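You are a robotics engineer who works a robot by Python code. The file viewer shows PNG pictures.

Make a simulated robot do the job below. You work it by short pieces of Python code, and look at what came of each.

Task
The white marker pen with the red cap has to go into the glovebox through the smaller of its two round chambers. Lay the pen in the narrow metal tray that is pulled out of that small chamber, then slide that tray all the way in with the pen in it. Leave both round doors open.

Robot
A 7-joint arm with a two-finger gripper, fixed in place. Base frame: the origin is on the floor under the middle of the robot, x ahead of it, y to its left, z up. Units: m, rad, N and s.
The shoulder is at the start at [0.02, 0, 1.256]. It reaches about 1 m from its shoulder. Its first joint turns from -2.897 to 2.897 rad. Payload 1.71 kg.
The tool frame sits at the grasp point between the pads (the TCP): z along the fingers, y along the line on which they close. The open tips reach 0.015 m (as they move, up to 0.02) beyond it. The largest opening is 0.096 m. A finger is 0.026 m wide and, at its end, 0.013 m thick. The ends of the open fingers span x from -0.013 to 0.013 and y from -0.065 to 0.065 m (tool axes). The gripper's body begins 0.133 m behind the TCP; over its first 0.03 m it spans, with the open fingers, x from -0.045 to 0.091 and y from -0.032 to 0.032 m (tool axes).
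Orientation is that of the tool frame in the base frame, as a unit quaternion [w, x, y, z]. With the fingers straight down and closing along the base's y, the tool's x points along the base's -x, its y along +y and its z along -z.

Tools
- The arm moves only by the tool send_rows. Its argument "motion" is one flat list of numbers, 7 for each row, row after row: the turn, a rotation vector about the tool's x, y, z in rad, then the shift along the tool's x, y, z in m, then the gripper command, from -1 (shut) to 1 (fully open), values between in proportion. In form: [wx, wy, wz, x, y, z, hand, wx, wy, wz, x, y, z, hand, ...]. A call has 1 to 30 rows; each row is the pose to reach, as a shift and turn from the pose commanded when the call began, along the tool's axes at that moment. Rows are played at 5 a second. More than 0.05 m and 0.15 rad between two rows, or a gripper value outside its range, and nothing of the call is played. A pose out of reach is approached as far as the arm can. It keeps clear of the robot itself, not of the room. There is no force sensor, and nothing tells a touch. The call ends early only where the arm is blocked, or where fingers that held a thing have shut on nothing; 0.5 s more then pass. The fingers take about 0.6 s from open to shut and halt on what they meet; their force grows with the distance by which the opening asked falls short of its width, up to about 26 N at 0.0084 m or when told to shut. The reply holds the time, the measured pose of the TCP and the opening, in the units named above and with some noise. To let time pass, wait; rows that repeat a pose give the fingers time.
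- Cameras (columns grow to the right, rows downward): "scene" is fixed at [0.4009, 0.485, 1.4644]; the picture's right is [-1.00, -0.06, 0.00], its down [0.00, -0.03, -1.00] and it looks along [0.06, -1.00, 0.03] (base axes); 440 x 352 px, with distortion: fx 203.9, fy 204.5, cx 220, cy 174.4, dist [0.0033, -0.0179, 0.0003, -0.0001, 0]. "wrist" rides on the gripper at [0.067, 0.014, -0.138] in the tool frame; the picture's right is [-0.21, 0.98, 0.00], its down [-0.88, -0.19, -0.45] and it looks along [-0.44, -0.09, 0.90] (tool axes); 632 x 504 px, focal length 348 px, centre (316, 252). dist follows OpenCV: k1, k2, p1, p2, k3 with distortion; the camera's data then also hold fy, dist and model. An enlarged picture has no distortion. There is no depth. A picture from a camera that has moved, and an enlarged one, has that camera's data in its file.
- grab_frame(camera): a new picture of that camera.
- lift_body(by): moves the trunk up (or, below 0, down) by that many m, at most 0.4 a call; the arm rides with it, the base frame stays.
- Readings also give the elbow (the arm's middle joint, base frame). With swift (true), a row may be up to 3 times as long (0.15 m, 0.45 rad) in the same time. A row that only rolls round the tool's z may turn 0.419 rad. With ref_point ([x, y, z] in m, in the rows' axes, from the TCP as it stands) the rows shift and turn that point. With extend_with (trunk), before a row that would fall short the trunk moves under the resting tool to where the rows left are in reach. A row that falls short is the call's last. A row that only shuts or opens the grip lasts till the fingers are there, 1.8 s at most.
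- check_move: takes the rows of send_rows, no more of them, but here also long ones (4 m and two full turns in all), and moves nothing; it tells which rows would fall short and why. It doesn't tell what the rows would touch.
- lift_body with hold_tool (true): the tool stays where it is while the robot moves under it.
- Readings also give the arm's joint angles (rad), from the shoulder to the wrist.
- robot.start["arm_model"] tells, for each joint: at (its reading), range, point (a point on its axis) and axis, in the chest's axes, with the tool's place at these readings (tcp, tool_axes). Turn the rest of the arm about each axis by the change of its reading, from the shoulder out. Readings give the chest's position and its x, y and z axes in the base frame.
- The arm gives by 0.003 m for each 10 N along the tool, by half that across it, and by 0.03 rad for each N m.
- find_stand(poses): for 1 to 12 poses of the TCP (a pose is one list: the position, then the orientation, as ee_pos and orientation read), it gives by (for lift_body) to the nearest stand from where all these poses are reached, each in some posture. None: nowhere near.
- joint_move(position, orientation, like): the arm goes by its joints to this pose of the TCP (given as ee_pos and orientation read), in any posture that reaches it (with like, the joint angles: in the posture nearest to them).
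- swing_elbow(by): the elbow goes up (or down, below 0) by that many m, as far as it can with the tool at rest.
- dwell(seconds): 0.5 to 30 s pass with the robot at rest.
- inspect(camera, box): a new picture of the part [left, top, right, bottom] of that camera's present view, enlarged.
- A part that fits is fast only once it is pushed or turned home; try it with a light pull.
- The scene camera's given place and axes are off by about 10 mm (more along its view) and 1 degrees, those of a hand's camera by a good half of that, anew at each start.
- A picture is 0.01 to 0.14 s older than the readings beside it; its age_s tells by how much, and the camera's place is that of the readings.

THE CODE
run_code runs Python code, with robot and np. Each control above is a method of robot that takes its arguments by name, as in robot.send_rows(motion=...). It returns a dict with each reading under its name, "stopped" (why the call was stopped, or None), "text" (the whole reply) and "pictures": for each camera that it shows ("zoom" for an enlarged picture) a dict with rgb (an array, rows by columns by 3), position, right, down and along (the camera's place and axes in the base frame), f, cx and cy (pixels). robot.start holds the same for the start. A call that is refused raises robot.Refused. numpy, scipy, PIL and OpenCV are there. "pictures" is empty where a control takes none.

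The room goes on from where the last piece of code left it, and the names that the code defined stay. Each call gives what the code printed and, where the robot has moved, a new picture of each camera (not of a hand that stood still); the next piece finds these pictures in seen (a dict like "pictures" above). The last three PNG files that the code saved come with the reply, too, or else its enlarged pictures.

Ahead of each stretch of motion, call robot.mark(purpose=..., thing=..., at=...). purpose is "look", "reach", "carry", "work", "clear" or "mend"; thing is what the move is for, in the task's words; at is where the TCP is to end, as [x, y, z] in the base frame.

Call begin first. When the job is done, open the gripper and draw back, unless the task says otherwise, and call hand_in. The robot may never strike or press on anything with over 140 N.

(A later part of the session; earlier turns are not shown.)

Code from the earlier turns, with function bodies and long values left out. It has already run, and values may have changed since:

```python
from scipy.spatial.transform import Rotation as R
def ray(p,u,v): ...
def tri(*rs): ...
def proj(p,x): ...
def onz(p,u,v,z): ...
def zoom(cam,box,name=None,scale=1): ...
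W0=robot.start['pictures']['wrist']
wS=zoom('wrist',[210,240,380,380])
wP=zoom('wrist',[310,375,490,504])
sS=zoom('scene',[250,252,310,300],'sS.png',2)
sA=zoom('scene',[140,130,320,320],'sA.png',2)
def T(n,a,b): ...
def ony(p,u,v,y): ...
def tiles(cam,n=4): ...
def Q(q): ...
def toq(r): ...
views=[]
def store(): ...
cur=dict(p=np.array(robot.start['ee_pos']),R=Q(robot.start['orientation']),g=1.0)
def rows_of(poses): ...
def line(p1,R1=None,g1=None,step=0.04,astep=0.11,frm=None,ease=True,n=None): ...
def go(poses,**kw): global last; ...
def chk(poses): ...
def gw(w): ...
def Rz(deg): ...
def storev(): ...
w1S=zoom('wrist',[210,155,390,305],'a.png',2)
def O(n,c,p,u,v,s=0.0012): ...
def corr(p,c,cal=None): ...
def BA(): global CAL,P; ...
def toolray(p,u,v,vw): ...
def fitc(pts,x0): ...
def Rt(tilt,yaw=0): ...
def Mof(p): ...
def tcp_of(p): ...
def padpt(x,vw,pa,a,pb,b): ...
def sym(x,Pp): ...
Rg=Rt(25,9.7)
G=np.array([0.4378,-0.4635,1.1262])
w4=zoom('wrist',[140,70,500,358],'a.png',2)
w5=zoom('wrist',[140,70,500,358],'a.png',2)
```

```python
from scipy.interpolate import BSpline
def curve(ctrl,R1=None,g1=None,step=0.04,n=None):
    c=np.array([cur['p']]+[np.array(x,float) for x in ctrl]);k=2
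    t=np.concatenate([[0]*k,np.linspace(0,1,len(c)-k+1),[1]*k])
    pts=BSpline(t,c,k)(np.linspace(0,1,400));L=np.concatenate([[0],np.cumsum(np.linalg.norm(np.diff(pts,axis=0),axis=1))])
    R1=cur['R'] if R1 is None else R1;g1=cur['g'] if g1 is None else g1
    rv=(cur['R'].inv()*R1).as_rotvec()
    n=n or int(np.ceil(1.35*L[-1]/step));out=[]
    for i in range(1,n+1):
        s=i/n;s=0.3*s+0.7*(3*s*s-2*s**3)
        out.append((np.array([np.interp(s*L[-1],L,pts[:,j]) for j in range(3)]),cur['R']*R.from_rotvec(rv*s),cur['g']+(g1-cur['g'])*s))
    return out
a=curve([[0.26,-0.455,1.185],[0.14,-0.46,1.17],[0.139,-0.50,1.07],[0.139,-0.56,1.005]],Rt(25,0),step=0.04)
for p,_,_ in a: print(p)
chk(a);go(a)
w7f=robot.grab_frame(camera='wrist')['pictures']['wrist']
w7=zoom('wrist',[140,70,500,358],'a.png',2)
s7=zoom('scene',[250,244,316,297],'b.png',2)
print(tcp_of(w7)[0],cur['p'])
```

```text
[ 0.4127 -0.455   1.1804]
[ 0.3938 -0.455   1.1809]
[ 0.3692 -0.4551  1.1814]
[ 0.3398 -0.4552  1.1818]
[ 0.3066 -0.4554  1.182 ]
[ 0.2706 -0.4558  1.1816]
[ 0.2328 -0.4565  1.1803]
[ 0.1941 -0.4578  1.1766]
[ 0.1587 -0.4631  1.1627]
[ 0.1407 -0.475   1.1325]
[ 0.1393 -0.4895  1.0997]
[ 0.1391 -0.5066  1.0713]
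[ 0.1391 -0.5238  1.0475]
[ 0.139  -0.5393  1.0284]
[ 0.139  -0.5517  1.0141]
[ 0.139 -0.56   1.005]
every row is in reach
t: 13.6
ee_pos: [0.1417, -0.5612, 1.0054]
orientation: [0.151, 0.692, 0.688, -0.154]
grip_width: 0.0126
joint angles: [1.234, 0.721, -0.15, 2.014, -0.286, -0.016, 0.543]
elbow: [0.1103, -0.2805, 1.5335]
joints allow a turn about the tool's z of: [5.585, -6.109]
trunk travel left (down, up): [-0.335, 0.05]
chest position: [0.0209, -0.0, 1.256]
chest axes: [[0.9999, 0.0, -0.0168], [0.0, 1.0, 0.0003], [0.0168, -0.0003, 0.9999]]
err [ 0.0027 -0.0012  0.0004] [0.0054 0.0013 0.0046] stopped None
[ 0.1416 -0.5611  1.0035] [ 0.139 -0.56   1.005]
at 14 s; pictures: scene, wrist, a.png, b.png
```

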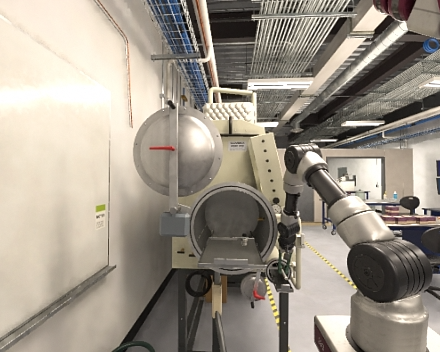

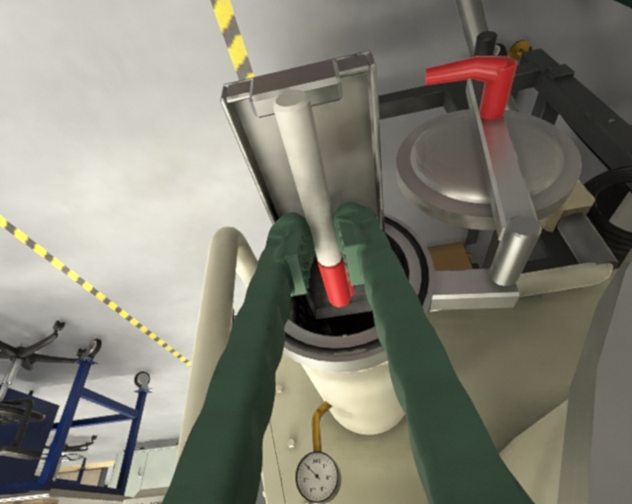

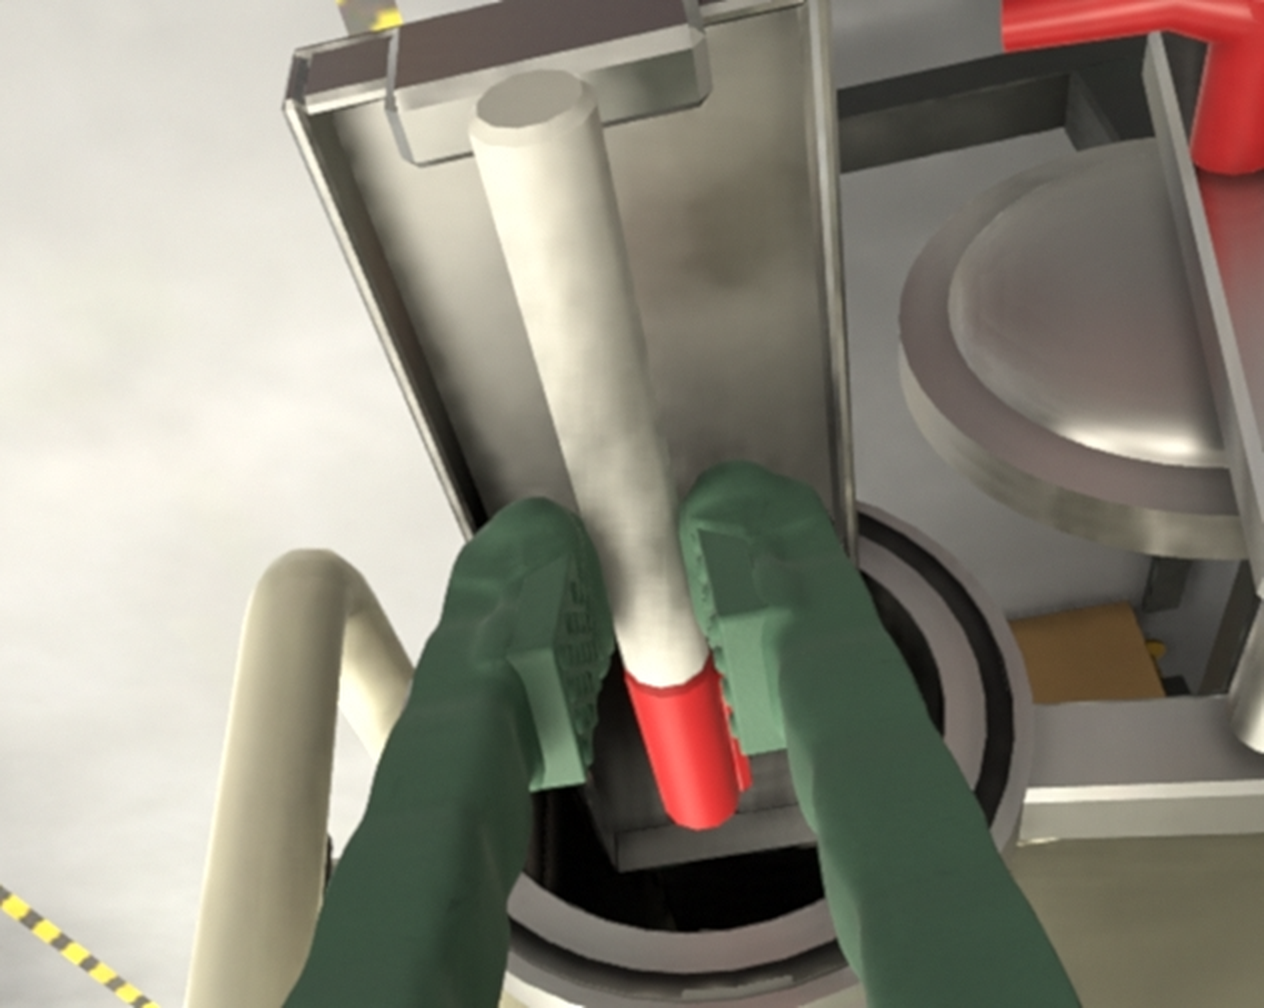

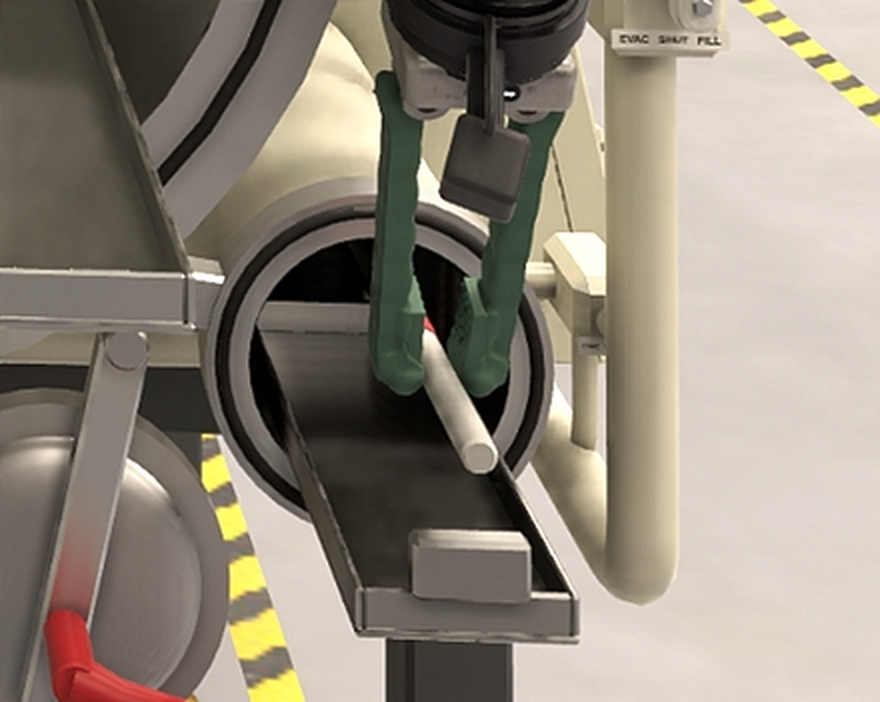

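```python
w7b=zoom('wrist',[205,30,395,182],'a.png',2)
s7b=zoom('scene',[240,170,340,250],'b.png',2)
c7=corr(w7,'w');cs7=corr(s7,'s');v7=dict(zip(('p','R'),tcp_of(w7)))
def T2(n,*a):
    x,e=tri(*[ray(p,u/2,v/2) for p,u,v in a]);print(n,x,np.round(e,4));return x
Ew=T2('pen E',(c7,528,99),(cs7,479,458));print(v7['R'].inv().apply(Ew-v7['p']),Ew-v7['p'])
T2('Sa',(c7,287,105),(cs7,577,598))
T2('Sa bottom',(c7,295,48),(cs7,579,642))
T2('Ha',(c7,390,102),(cs7,529,545))
T2('H rear',(c7,414,164),(cs7,522,532))
T2('rear +x top',(c7,618,872),(corr(sS,'s'),453,221))
T2('rear +x floor',(c7,616,832),(corr(sS,'s'),453,253))
cs=corr(sS,'s');c1=corr(w1S,'w');c0=corr(wS,'w')
pts=[(c1,684/2,820/2),(c1,640/2,897/2),(c1,520/2,907/2),(c1,400/2,875/2),(c1,650/2,738/2),(c1,612/2,690/2),
     (cs,607/2,290/2),(cs,225/2,280/2),(cs,417/2,100/2),(cs,566/2,410/2),(cs,280/2,420/2),
     (c0,168,136),(c0,152,215),(c0,205,394),(c0,230,320),(c7,1032/2,715/2),(c7,950/2,548/2),(c7,870/2,504/2),(c7,1005/2,865/2)]
SF=fitc(pts,np.array([0.14,-0.67,0.945,0.07]))
pts=[(c7,943/2,720/2),(c7,700/2,931/2),(c7,560/2,897/2),(c7,810/2,908/2),(c7,890/2,600/2),(cs,417/2,147/2),(cs,561/2,290/2),(cs,275/2,290/2),(c1,618/2,800/2),(c1,520/2,854/2)]
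SI=fitc(pts,np.array([0.14,-0.67,0.945,0.05]))
```

```text
pen E [ 0.1416 -0.5002  0.9895] [0. 0.]
[ 0.0612 -0.     -0.0131] [ 0.0001  0.061  -0.014 ]
Sa [ 0.101  -0.5238  0.9296] [0.0004 0.0004]
Sa bottom [ 0.1009 -0.5228  0.9144] [0.0006 0.0006]
Ha [ 0.1203 -0.5157  0.9519] [0.0004 0.0004]
H rear [ 0.1206 -0.5242  0.9524] [0.0005 0.0005]
rear +x top [ 0.1083 -0.7411  0.9441] [0.0004 0.0004]
rear +x floor [ 0.1084 -0.7413  0.9314] [0.0002 0.0002]
[ 0.1399 -0.6703  0.946   0.0716] [-0.0007  0.0001 -0.0006 -0.0004 -0.002  -0.0019  0.0007 -0.0003  0.0008
 -0.0009 -0.0007  0.0011 -0.0013 -0.0001 -0.0002  0.      0.0027  0.0024
  0.0012]
[ 0.1393 -0.6703  0.945   0.0537] [ 0.0003 -0.0013 -0.0016 -0.0001 -0.0001  0.002   0.0009 -0.0008  0.
  0.0006]
at 14 s; pictures: a.png, b.png
```

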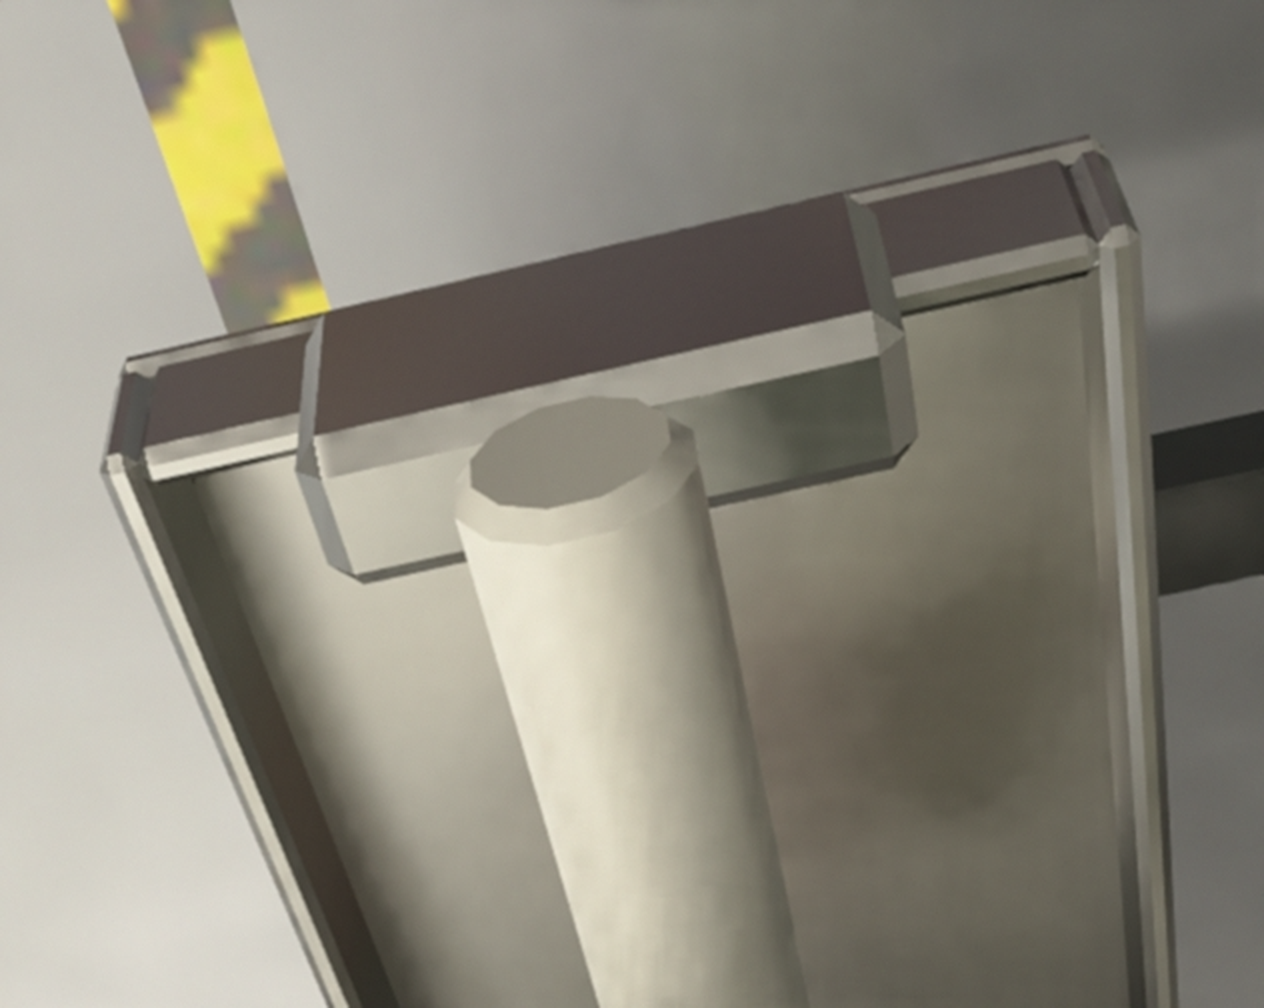

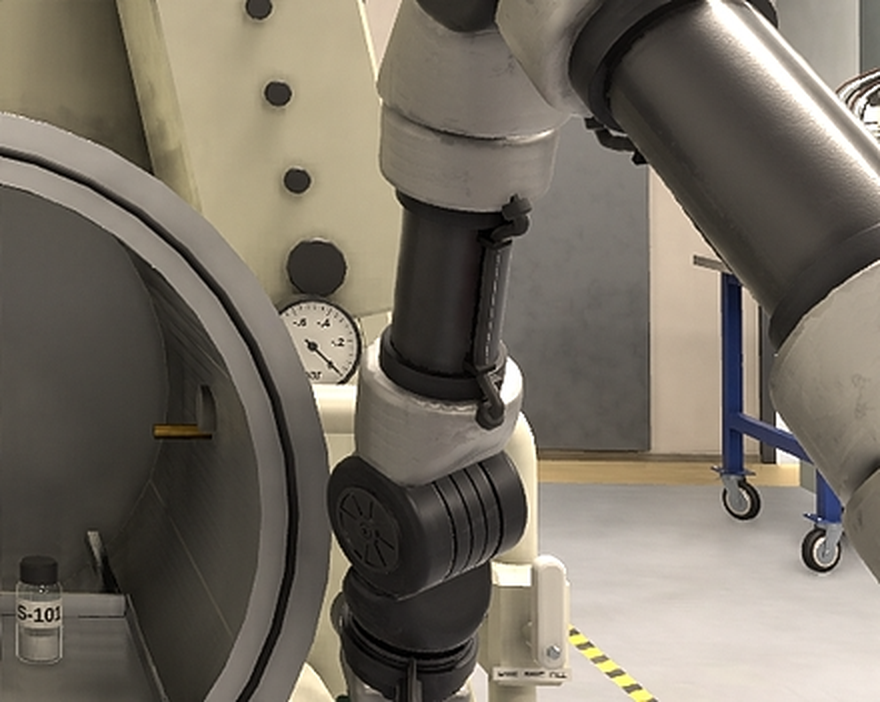

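```python
a=curve([[0.1378,-0.588,0.993],[0.1375,-0.603,0.982],[0.1375,-0.603,0.942]],n=7)
for p,_,_ in a: print(p)
go(a)
w8=zoom('wrist',[140,30,500,318],'a.png',2)
s8=zoom('scene',[258,256,308,296],'b.png',2)
print(tcp_of(w8)[0],cur['p'])
```

```text
[ 0.1387 -0.5665  1.0022]
[ 0.1383 -0.5777  0.9971]
[ 0.1378 -0.5916  0.99  ]
[ 0.1376 -0.6005  0.9769]
[ 0.1375 -0.6024  0.9614]
[ 0.1375 -0.6029  0.9491]
[ 0.1375 -0.603   0.942 ]
t: 15.4
ee_pos: [0.1382, -0.6035, 0.9435]
orientation: [0.151, 0.692, 0.688, -0.154]
grip_width: 0.0126
joint angles: [1.278, 0.908, -0.127, 1.843, -0.279, -0.035, 0.529]
elbow: [0.1158, -0.3271, 1.473]
joints allow a turn about the tool's z of: [4.363, -5.411]
trunk travel left (down, up): [-0.335, 0.05]
chest position: [0.0204, 0.0003, 1.256]
chest axes: [[0.9999, 0.0, -0.0164], [0.0, 1.0, 0.0001], [0.0164, -0.0001, 0.9999]]
err [ 0.0007 -0.0005  0.0015] [0.0054 0.0013 0.0046] stopped None
[ 0.1389 -0.6044  0.9417] [ 0.1375 -0.603   0.942 ]
at 15 s; pictures: scene, wrist, a.png, b.png
```

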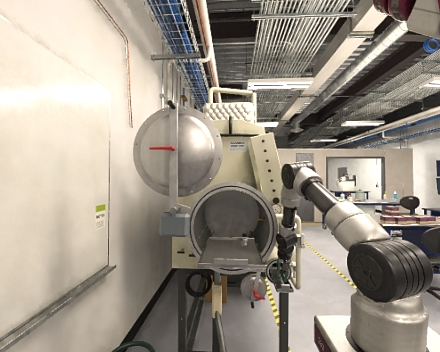

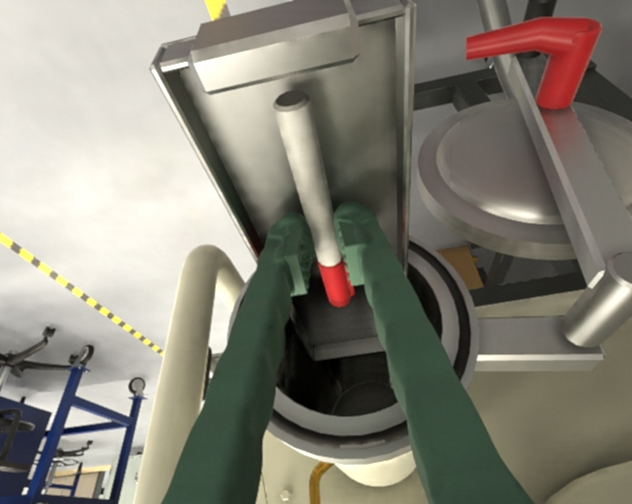

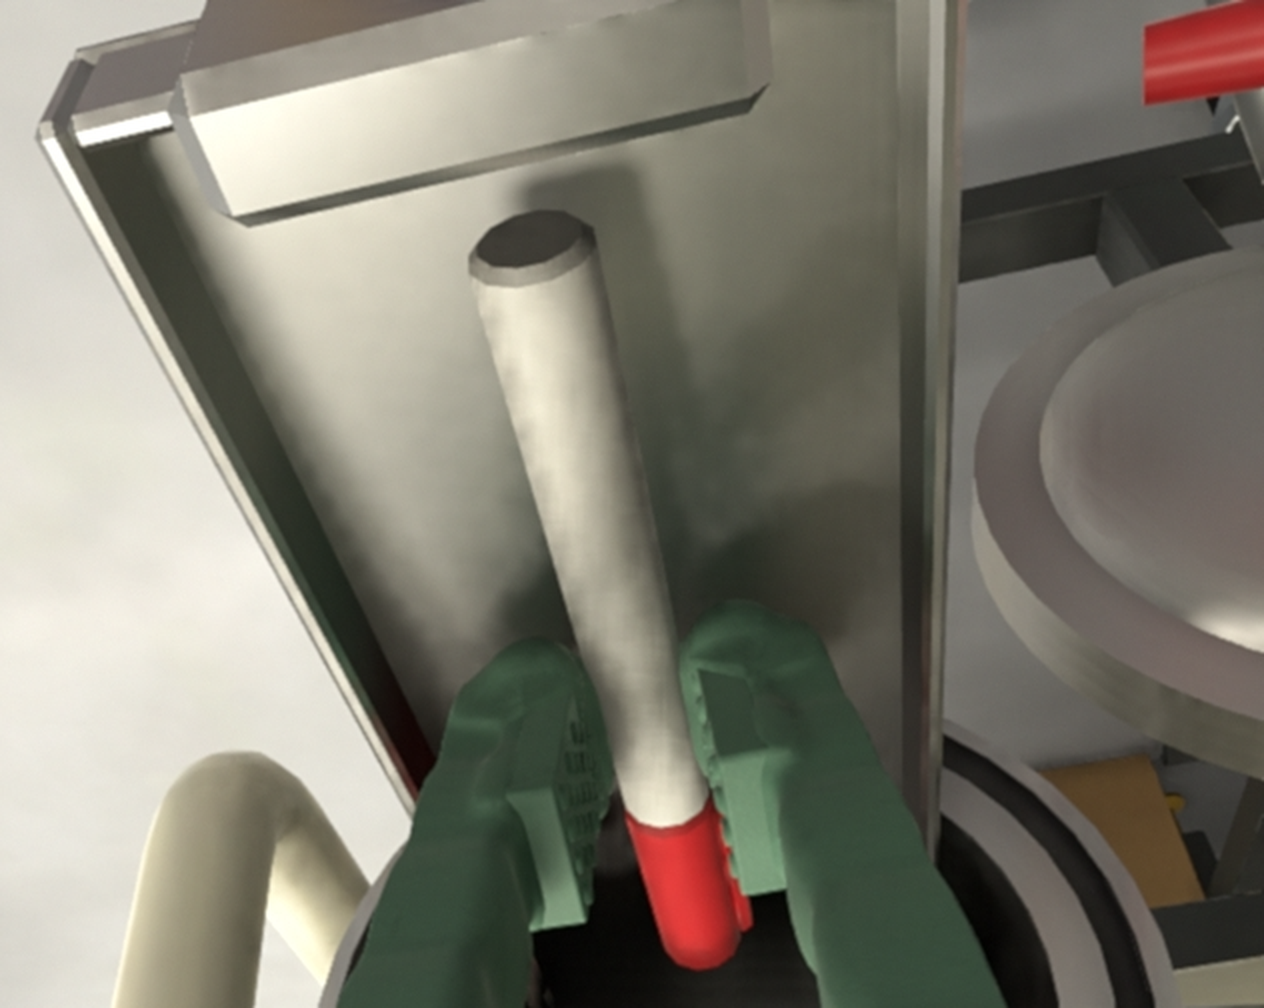

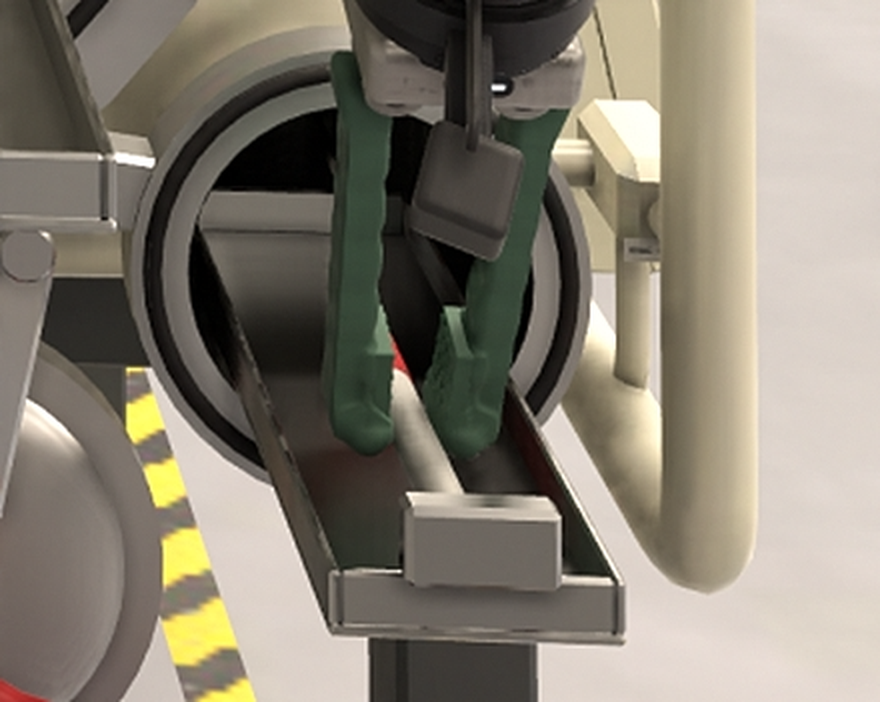

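```python
w8b=zoom('wrist',[265,310,435,446],'c.png',2)
pp=np.array([0.138,-0.603,0.9392])
go([(pp,cur['R'],-1.0)])
robot.mark(purpose='clear',thing='white marker pen with the red cap',at=[0.138,-0.575,0.99])
go([(pp,cur['R'],gw(0.026))])
w9=zoom('wrist',[140,30,500,318],'a.png',2)
s9=zoom('scene',[258,256,308,296],'b.png',2)
print(tcp_of(w9)[0],cur['p'])
```

```text
t: 15.9
ee_pos: [0.1399, -0.6029, 0.9413]
orientation: [0.151, 0.692, 0.688, -0.154]
grip_width: 0.0126
joint angles: [1.272, 0.915, -0.131, 1.841, -0.278, -0.04, 0.531]
elbow: [0.1175, -0.329, 1.4728]
joints allow a turn about the tool's z of: [4.363, -5.411]
trunk travel left (down, up): [-0.335, 0.05]
chest position: [0.0206, 0.0003, 1.256]
chest axes: [[0.9999, 0.0, -0.0166], [0.0, 1.0, 0.0001], [0.0166, -0.0001, 0.9999]]
err [0.0019 0.0001 0.0021] [0.0054 0.0013 0.0046] stopped None
t: 16.5
ee_pos: [0.1394, -0.6029, 0.9411]
orientation: [0.152, 0.689, 0.691, -0.155]
grip_width: 0.0259
joint angles: [1.276, 0.915, -0.127, 1.843, -0.283, -0.044, 0.525]
elbow: [0.1159, -0.3307, 1.4744]
joints allow a turn about the tool's z of: [4.363, -5.411]
trunk travel left (down, up): [-0.335, 0.05]
chest position: [0.0205, 0.0003, 1.256]
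chest axes: [[0.9999, 0.0, -0.0165], [0.0, 1.0, 0.0], [0.0165, 0.0, 0.9999]]
err [0.0014 0.0001 0.0019] [ 0.0035 -0.0015 -0.0037] stopped None
[ 0.1415 -0.6046  0.9391] [ 0.138  -0.603   0.9392]
at 17 s; pictures: scene, wrist, c.png, a.png, b.png
```

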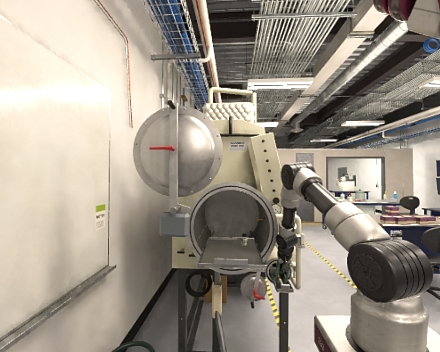

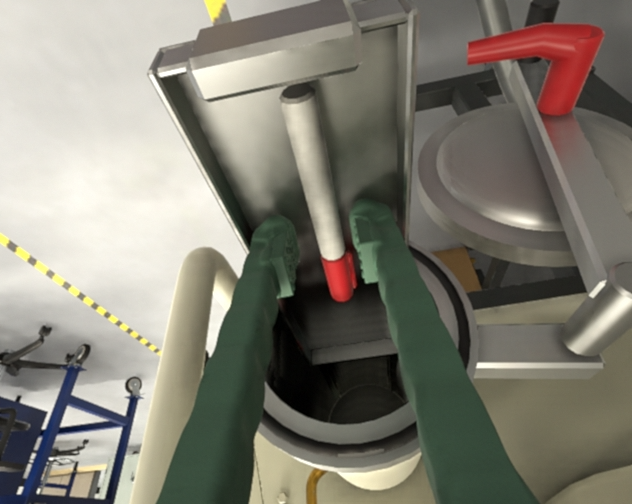

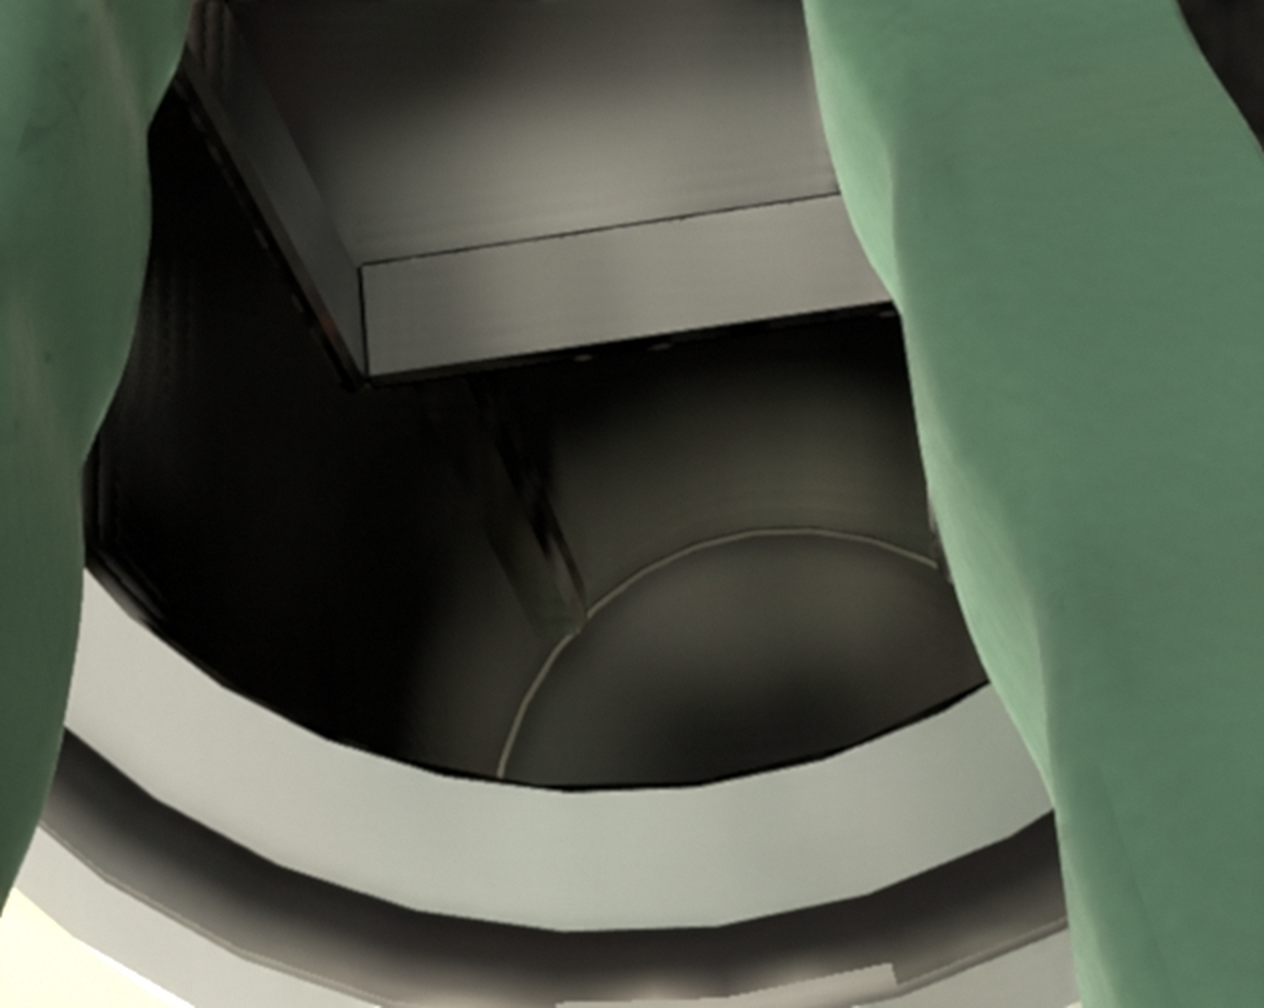

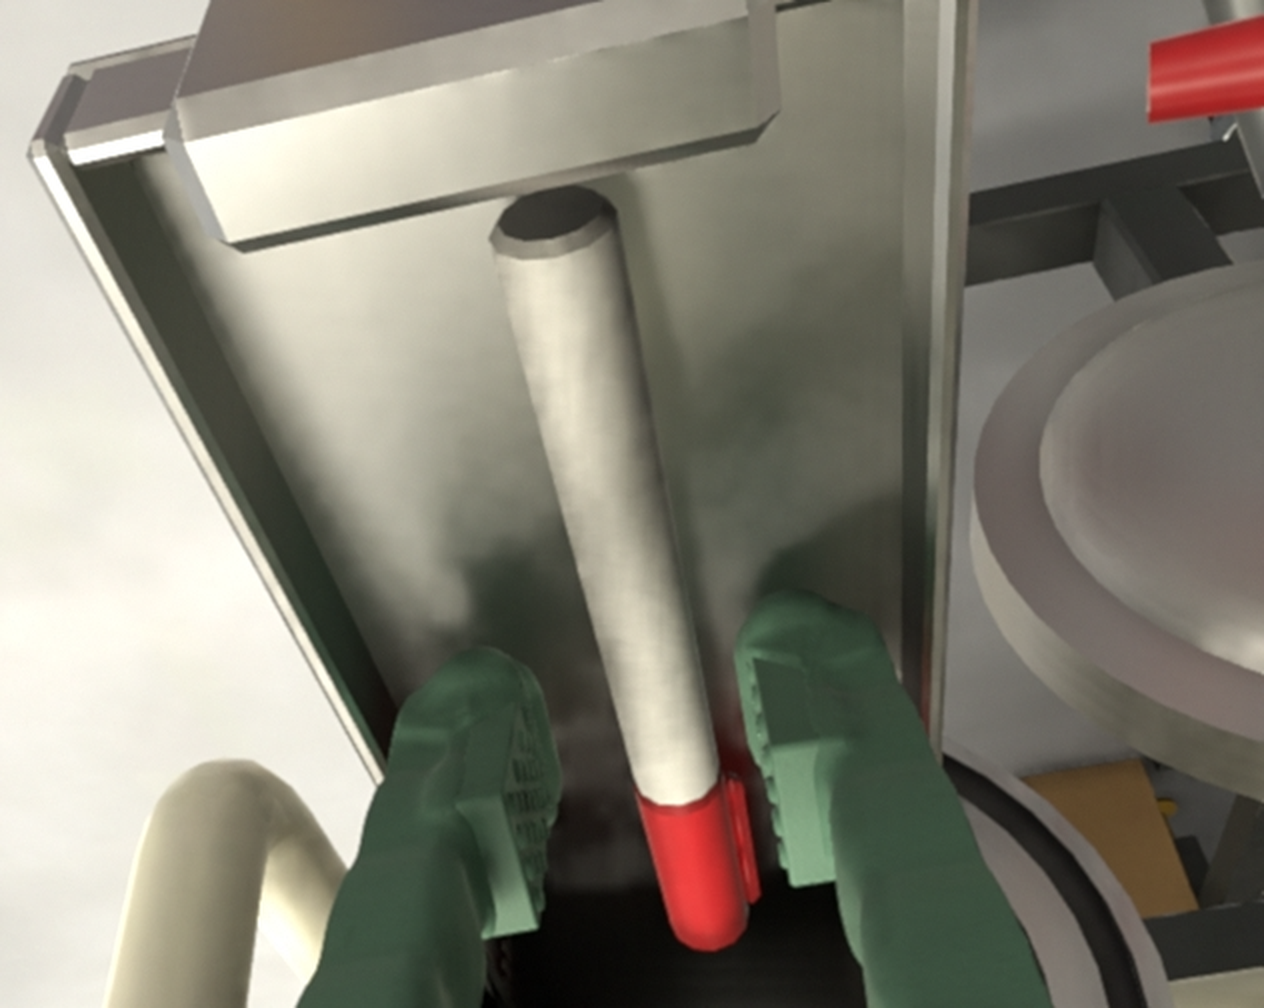

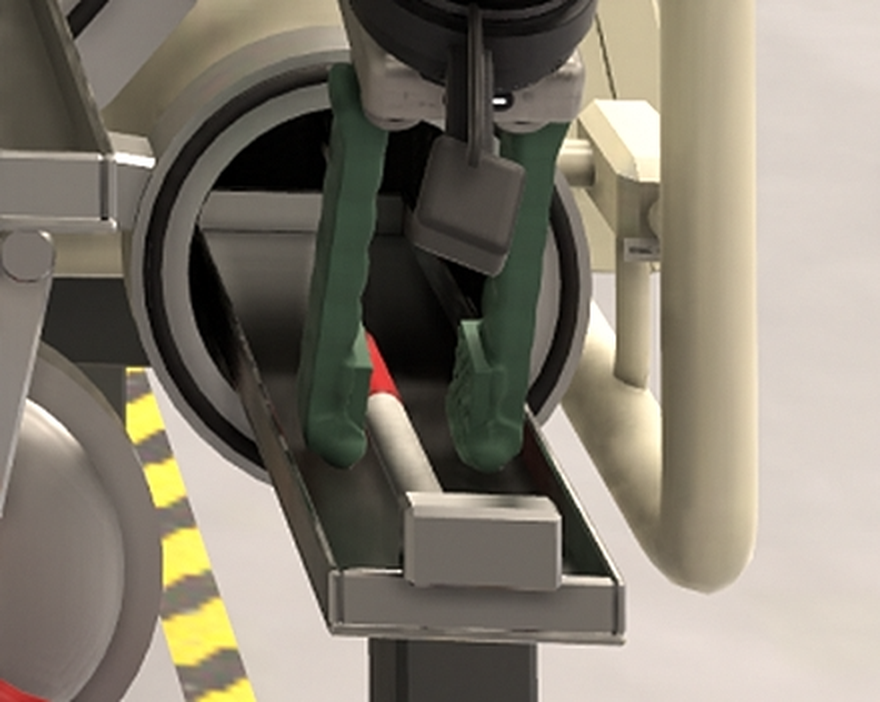

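```python
c8=corr(w8b,'w')
print('tray rear',onz(c8,367/2,385/2,0.9296),'chamber back',onz(c8,745/2,532/2,0.945-0.0537))
Rp=Rt(50,0)
a=curve([[0.1385,-0.595,1.005],[0.1385,-0.535,1.008],[0.1385,-0.47,1.0],[0.1385,-0.478,0.945]],Rp,step=0.03)
n=len(a);a=[(p,Rr,gw(0.026*float(np.clip(1-(i-2)/4,0,1)))) for i,(p,Rr,g) in enumerate(a)]
def clear(p,Rr):
    m=1
    for x in (-0.005,0.005):
        for z in np.linspace(-0.12,0.012,40):
            q=p+Rr.apply([x,0,z]);d=np.hypot(max(-0.527-q[1],0,q[1]+0.5145),max(0.914-q[2],0,q[2]-0.953))-0.008;m=min(m,d)
    return round(m,4)
for p,Rr,g in a: print(p,round(g,2),clear(p,Rr))
chk(a+line([0.1385,-0.68,0.945],frm=a[-1]))
assert min(clear(p,Rr) for p,Rr,g in a)>0.01
robot.mark(purpose='reach',thing='narrow metal tray of the small chamber',at=[0.1385,-0.478,0.945])
go(a)
w10=zoom('wrist',[140,110,500,398],'a.png',2)
s10=zoom('scene',[255,252,321,305],'b.png',2)
print(tcp_of(w10)[0],cur['p'])
```

```text
tray rear [ 0.1035 -0.7695  0.9296] chamber back [ 0.1385 -0.9606  0.8913]
[ 0.1381 -0.6015  0.9499] -0.46 0.0524
[ 0.1382 -0.5977  0.9677] -0.46 0.0562
[ 0.1384 -0.5891  0.9896] -0.46 0.0591
[ 0.1385 -0.5684  1.0061] -0.59 0.0517
[ 0.1385 -0.5393  1.0068] -0.73 0.0361
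[ 0.1385 -0.5102  1.0049] -0.86 0.0315
[ 0.1385 -0.4853  0.9956] -1.0 0.0311
[ 0.1385 -0.4769  0.9739] -1.0 0.0222
[ 0.1385 -0.4768  0.9558] -1.0 0.0174
[ 0.1385 -0.478   0.945 ] -1.0 0.0161
every row is in reach
t: 19.0
ee_pos: [0.1405, -0.4776, 0.9472]
orientation: [0.298, 0.642, 0.64, -0.3]
grip_width: 0.0
joint angles: [0.759, 1.073, -0.485, 2.447, 0.124, -1.04, 0.637]
elbow: [0.2767, -0.2694, 1.4177]
joints allow a turn about the tool's z of: [4.538, -5.236]
trunk travel left (down, up): [-0.335, 0.05]
chest position: [0.0221, -0.0002, 1.2545]
chest axes: [[0.9999, 0.0, -0.0167], [0.0, 1.0, -0.0001], [0.0167, 0.0001, 0.9999]]
err [0.002  0.0004 0.0022] [ 0.0038 -0.0002  0.0014] stopped None
[ 0.1409 -0.4785  0.9462] [ 0.1385 -0.478   0.945 ]
at 19 s; pictures: scene, wrist, a.png, b.png
```

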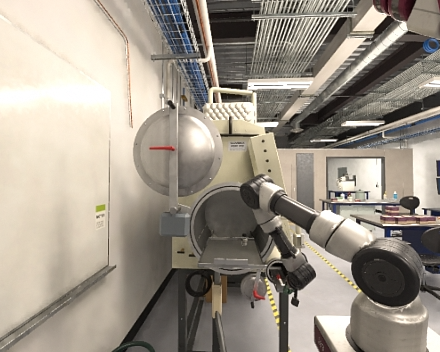

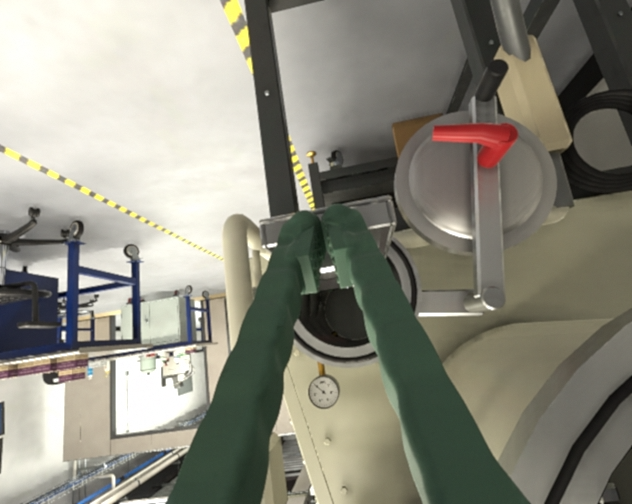

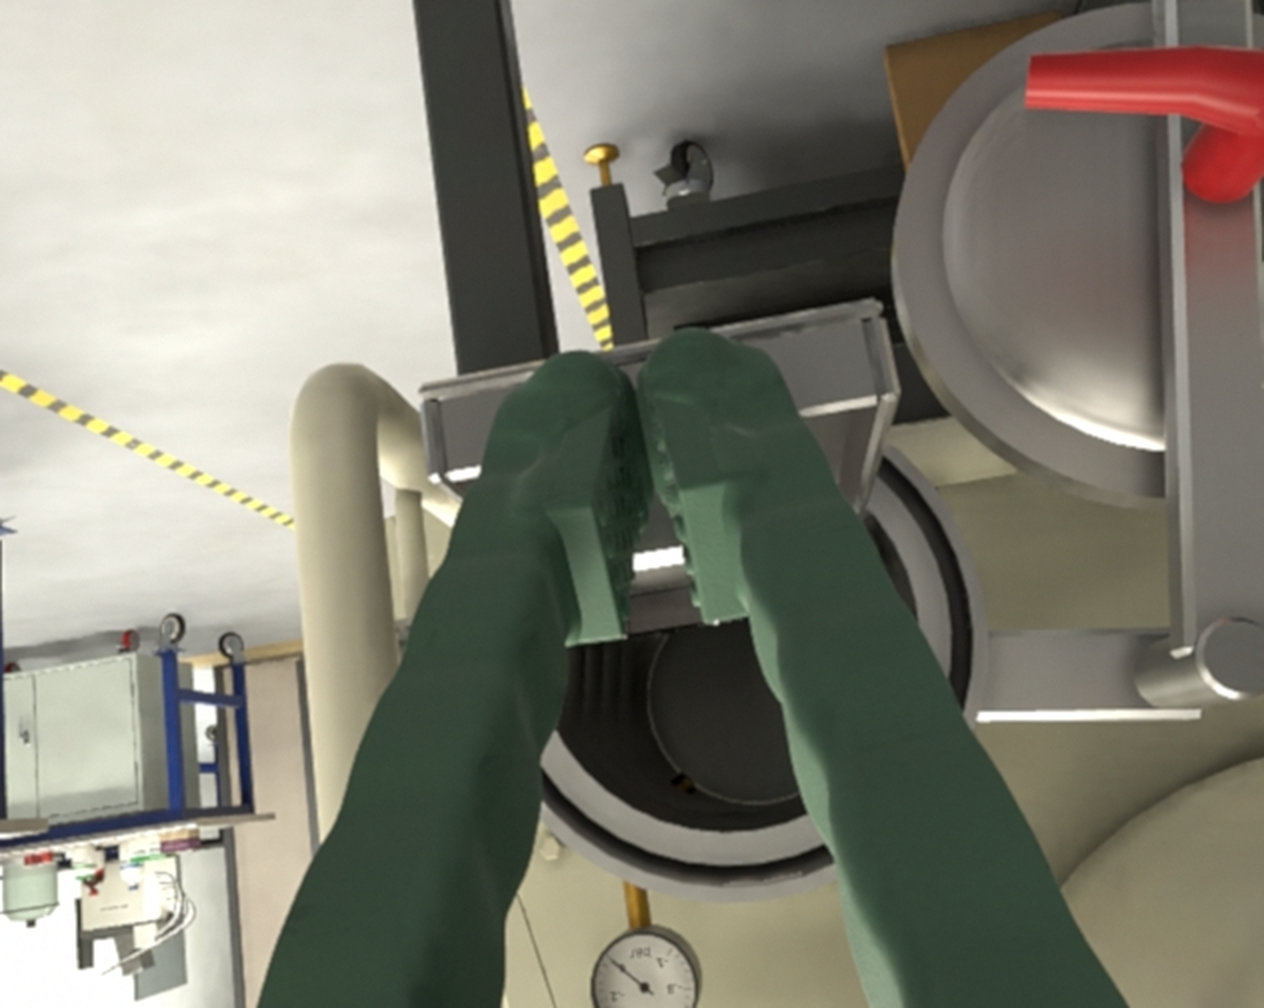

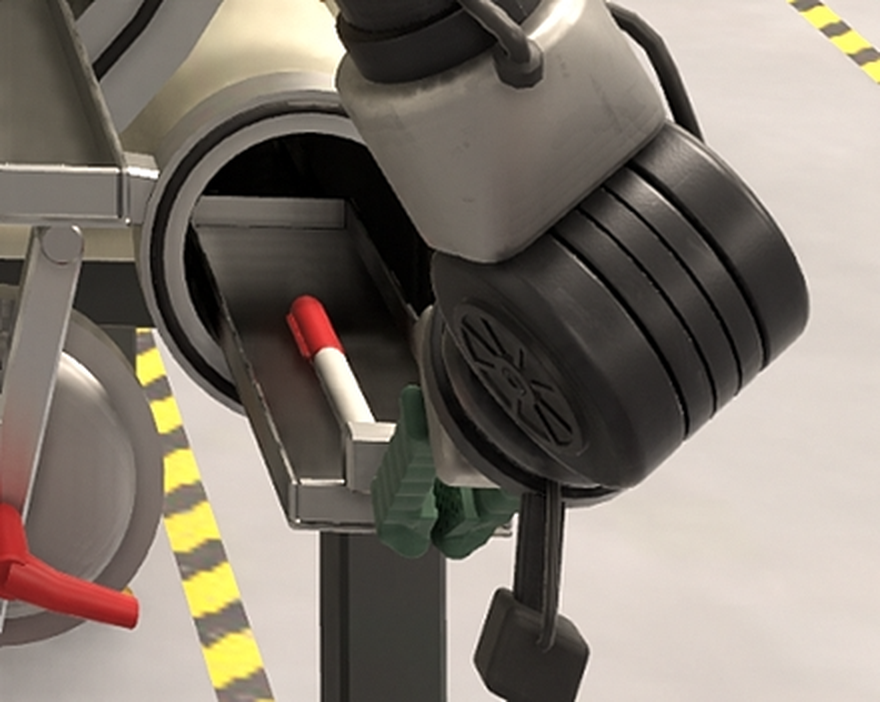

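```python
robot.mark(purpose='work',thing='narrow metal tray of the small chamber',at=[0.138,-0.66,0.944])
a=line([0.138,-0.647,0.9435],step=0.016)
print(len(a));go(a)
w11=zoom('wrist',[140,110,500,398],'a.png',2)
s11=zoom('scene',[255,252,305,292],'b.png',2)
print(tcp_of(w11)[0],cur['p'])
```

```text
14
t: 22.0
ee_pos: [0.139, -0.6482, 0.9452]
orientation: [0.298, 0.642, 0.64, -0.299]
grip_width: 0.0
joint angles: [0.963, 1.096, -0.49, 1.944, -0.04, -0.642, 0.606]
elbow: [0.2185, -0.3188, 1.412]
joints allow a turn about the tool's z of: [4.887, -5.236]
trunk travel left (down, up): [-0.335, 0.05]
chest position: [0.022, -0.0005, 1.2544]
chest axes: [[0.9999, 0.0, -0.0165], [0.0, 1.0, 0.0001], [0.0165, -0.0001, 0.9999]]
err [ 0.001  -0.0012  0.0017] [0.0025 0.001  0.002 ] stopped None
[ 0.1411 -0.649   0.9429] [ 0.138  -0.647   0.9435]
at 22 s; pictures: scene, wrist, a.png, b.png
```

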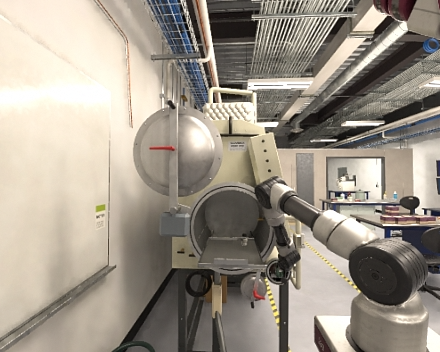

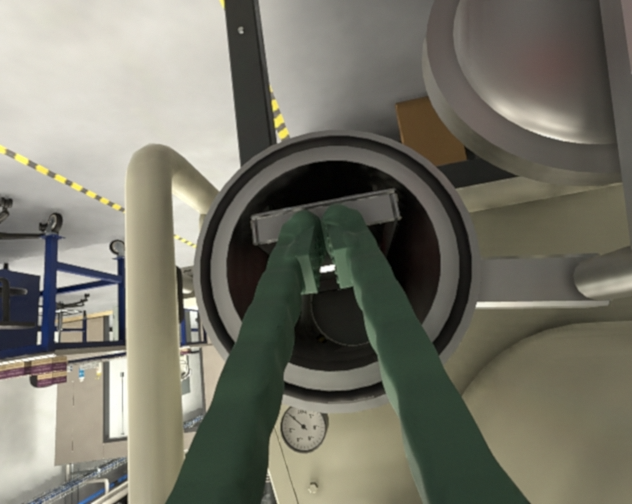

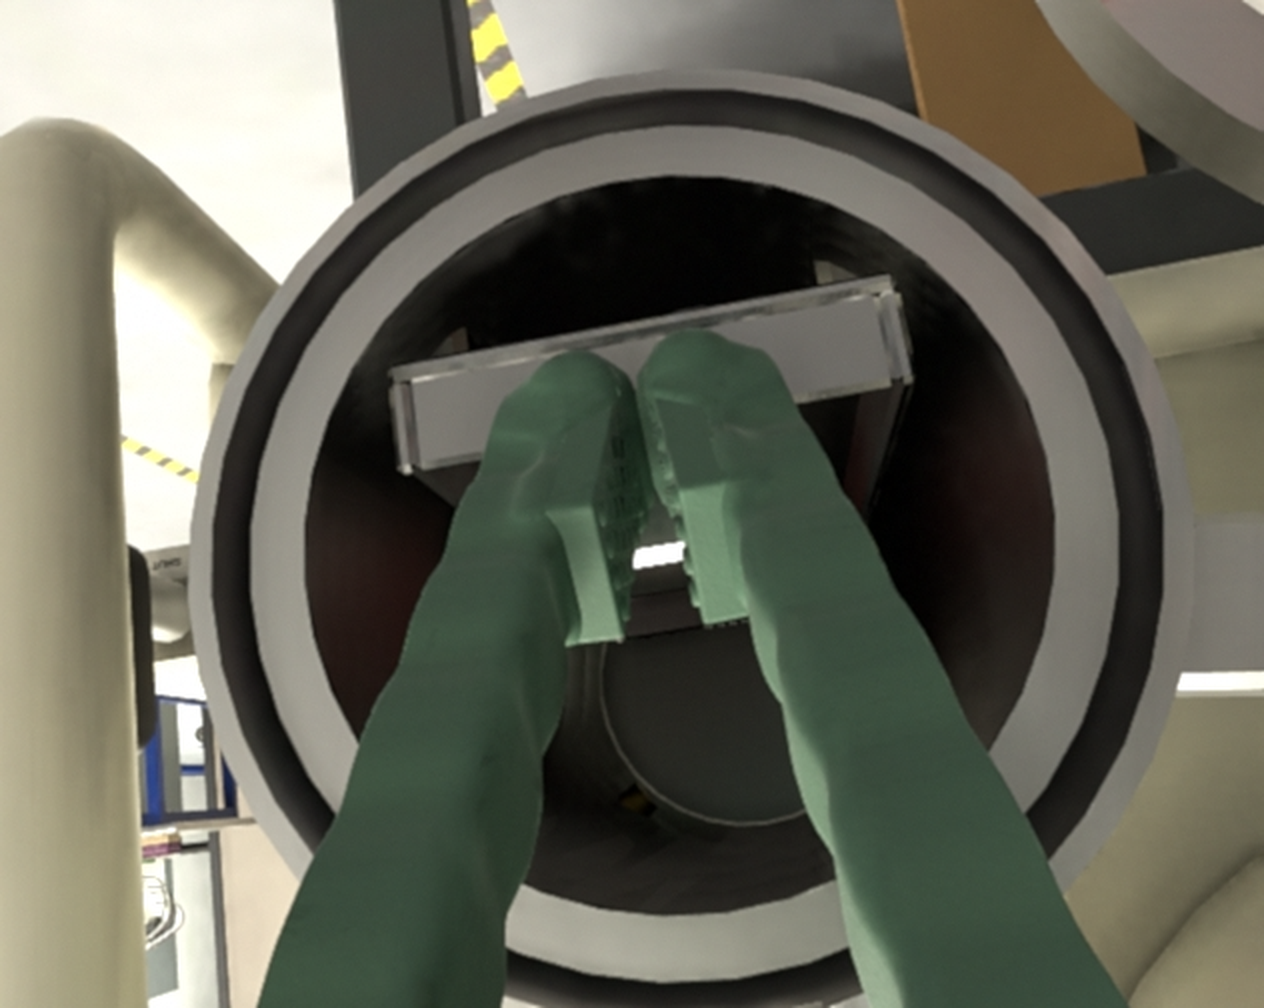

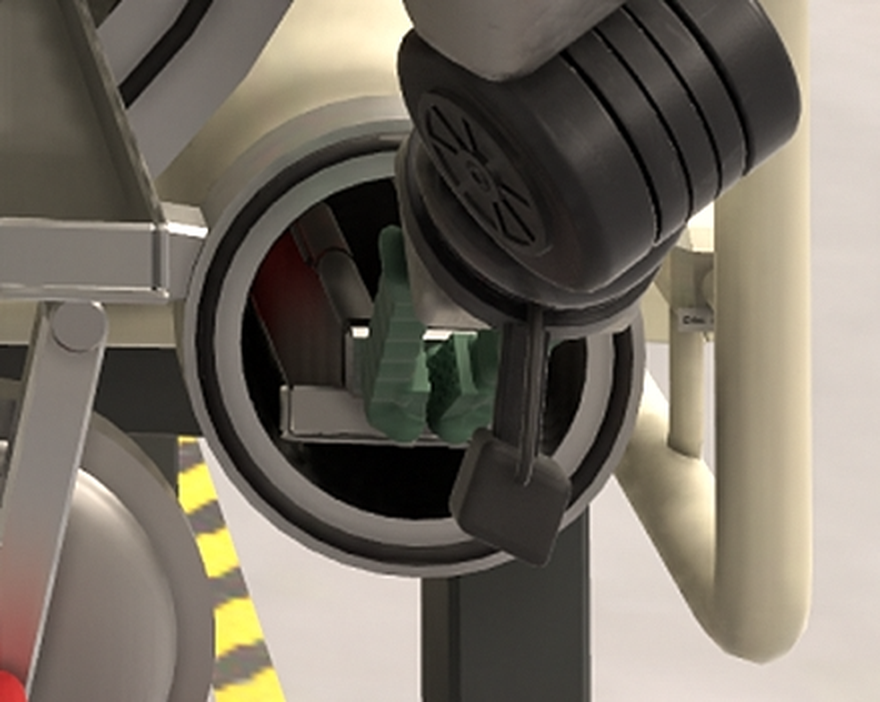

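```python
def look(tag):
    w=zoom('wrist',[140,110,500,398],'a.png',2);s_=zoom('scene',[255,252,305,292],'b.png',2)
    print(tcp_of(w)[0],cur['p']);L_[tag]=(w,s_)
L_={}
print('front before',onz(corr(s11,'s'),283/2,388/2,0.9294))
go(line([0.138,-0.657,0.9435],n=3))
look(12)
```

```text
front before [ 0.1777 -0.6793  0.9294]
t: 22.9
ee_pos: [0.1383, -0.6567, 0.9445]
orientation: [0.298, 0.642, 0.64, -0.299]
grip_width: 0.0
joint angles: [0.979, 1.1, -0.485, 1.909, -0.052, -0.618, 0.606]
elbow: [0.2155, -0.3196, 1.4094]
joints allow a turn about the tool's z of: [4.887, -5.236]
trunk travel left (down, up): [-0.335, 0.05]
chest position: [0.022, -0.0004, 1.2544]
chest axes: [[0.9999, 0.0, -0.0166], [0.0, 1.0, 0.0001], [0.0166, -0.0001, 0.9999]]
err [0.0003 0.0003 0.001 ] [0.0025 0.001  0.002 ] stopped None
[ 0.1399 -0.6592  0.9436] [ 0.138  -0.657   0.9435]
at 23 s; pictures: scene, wrist, a.png, b.png
```

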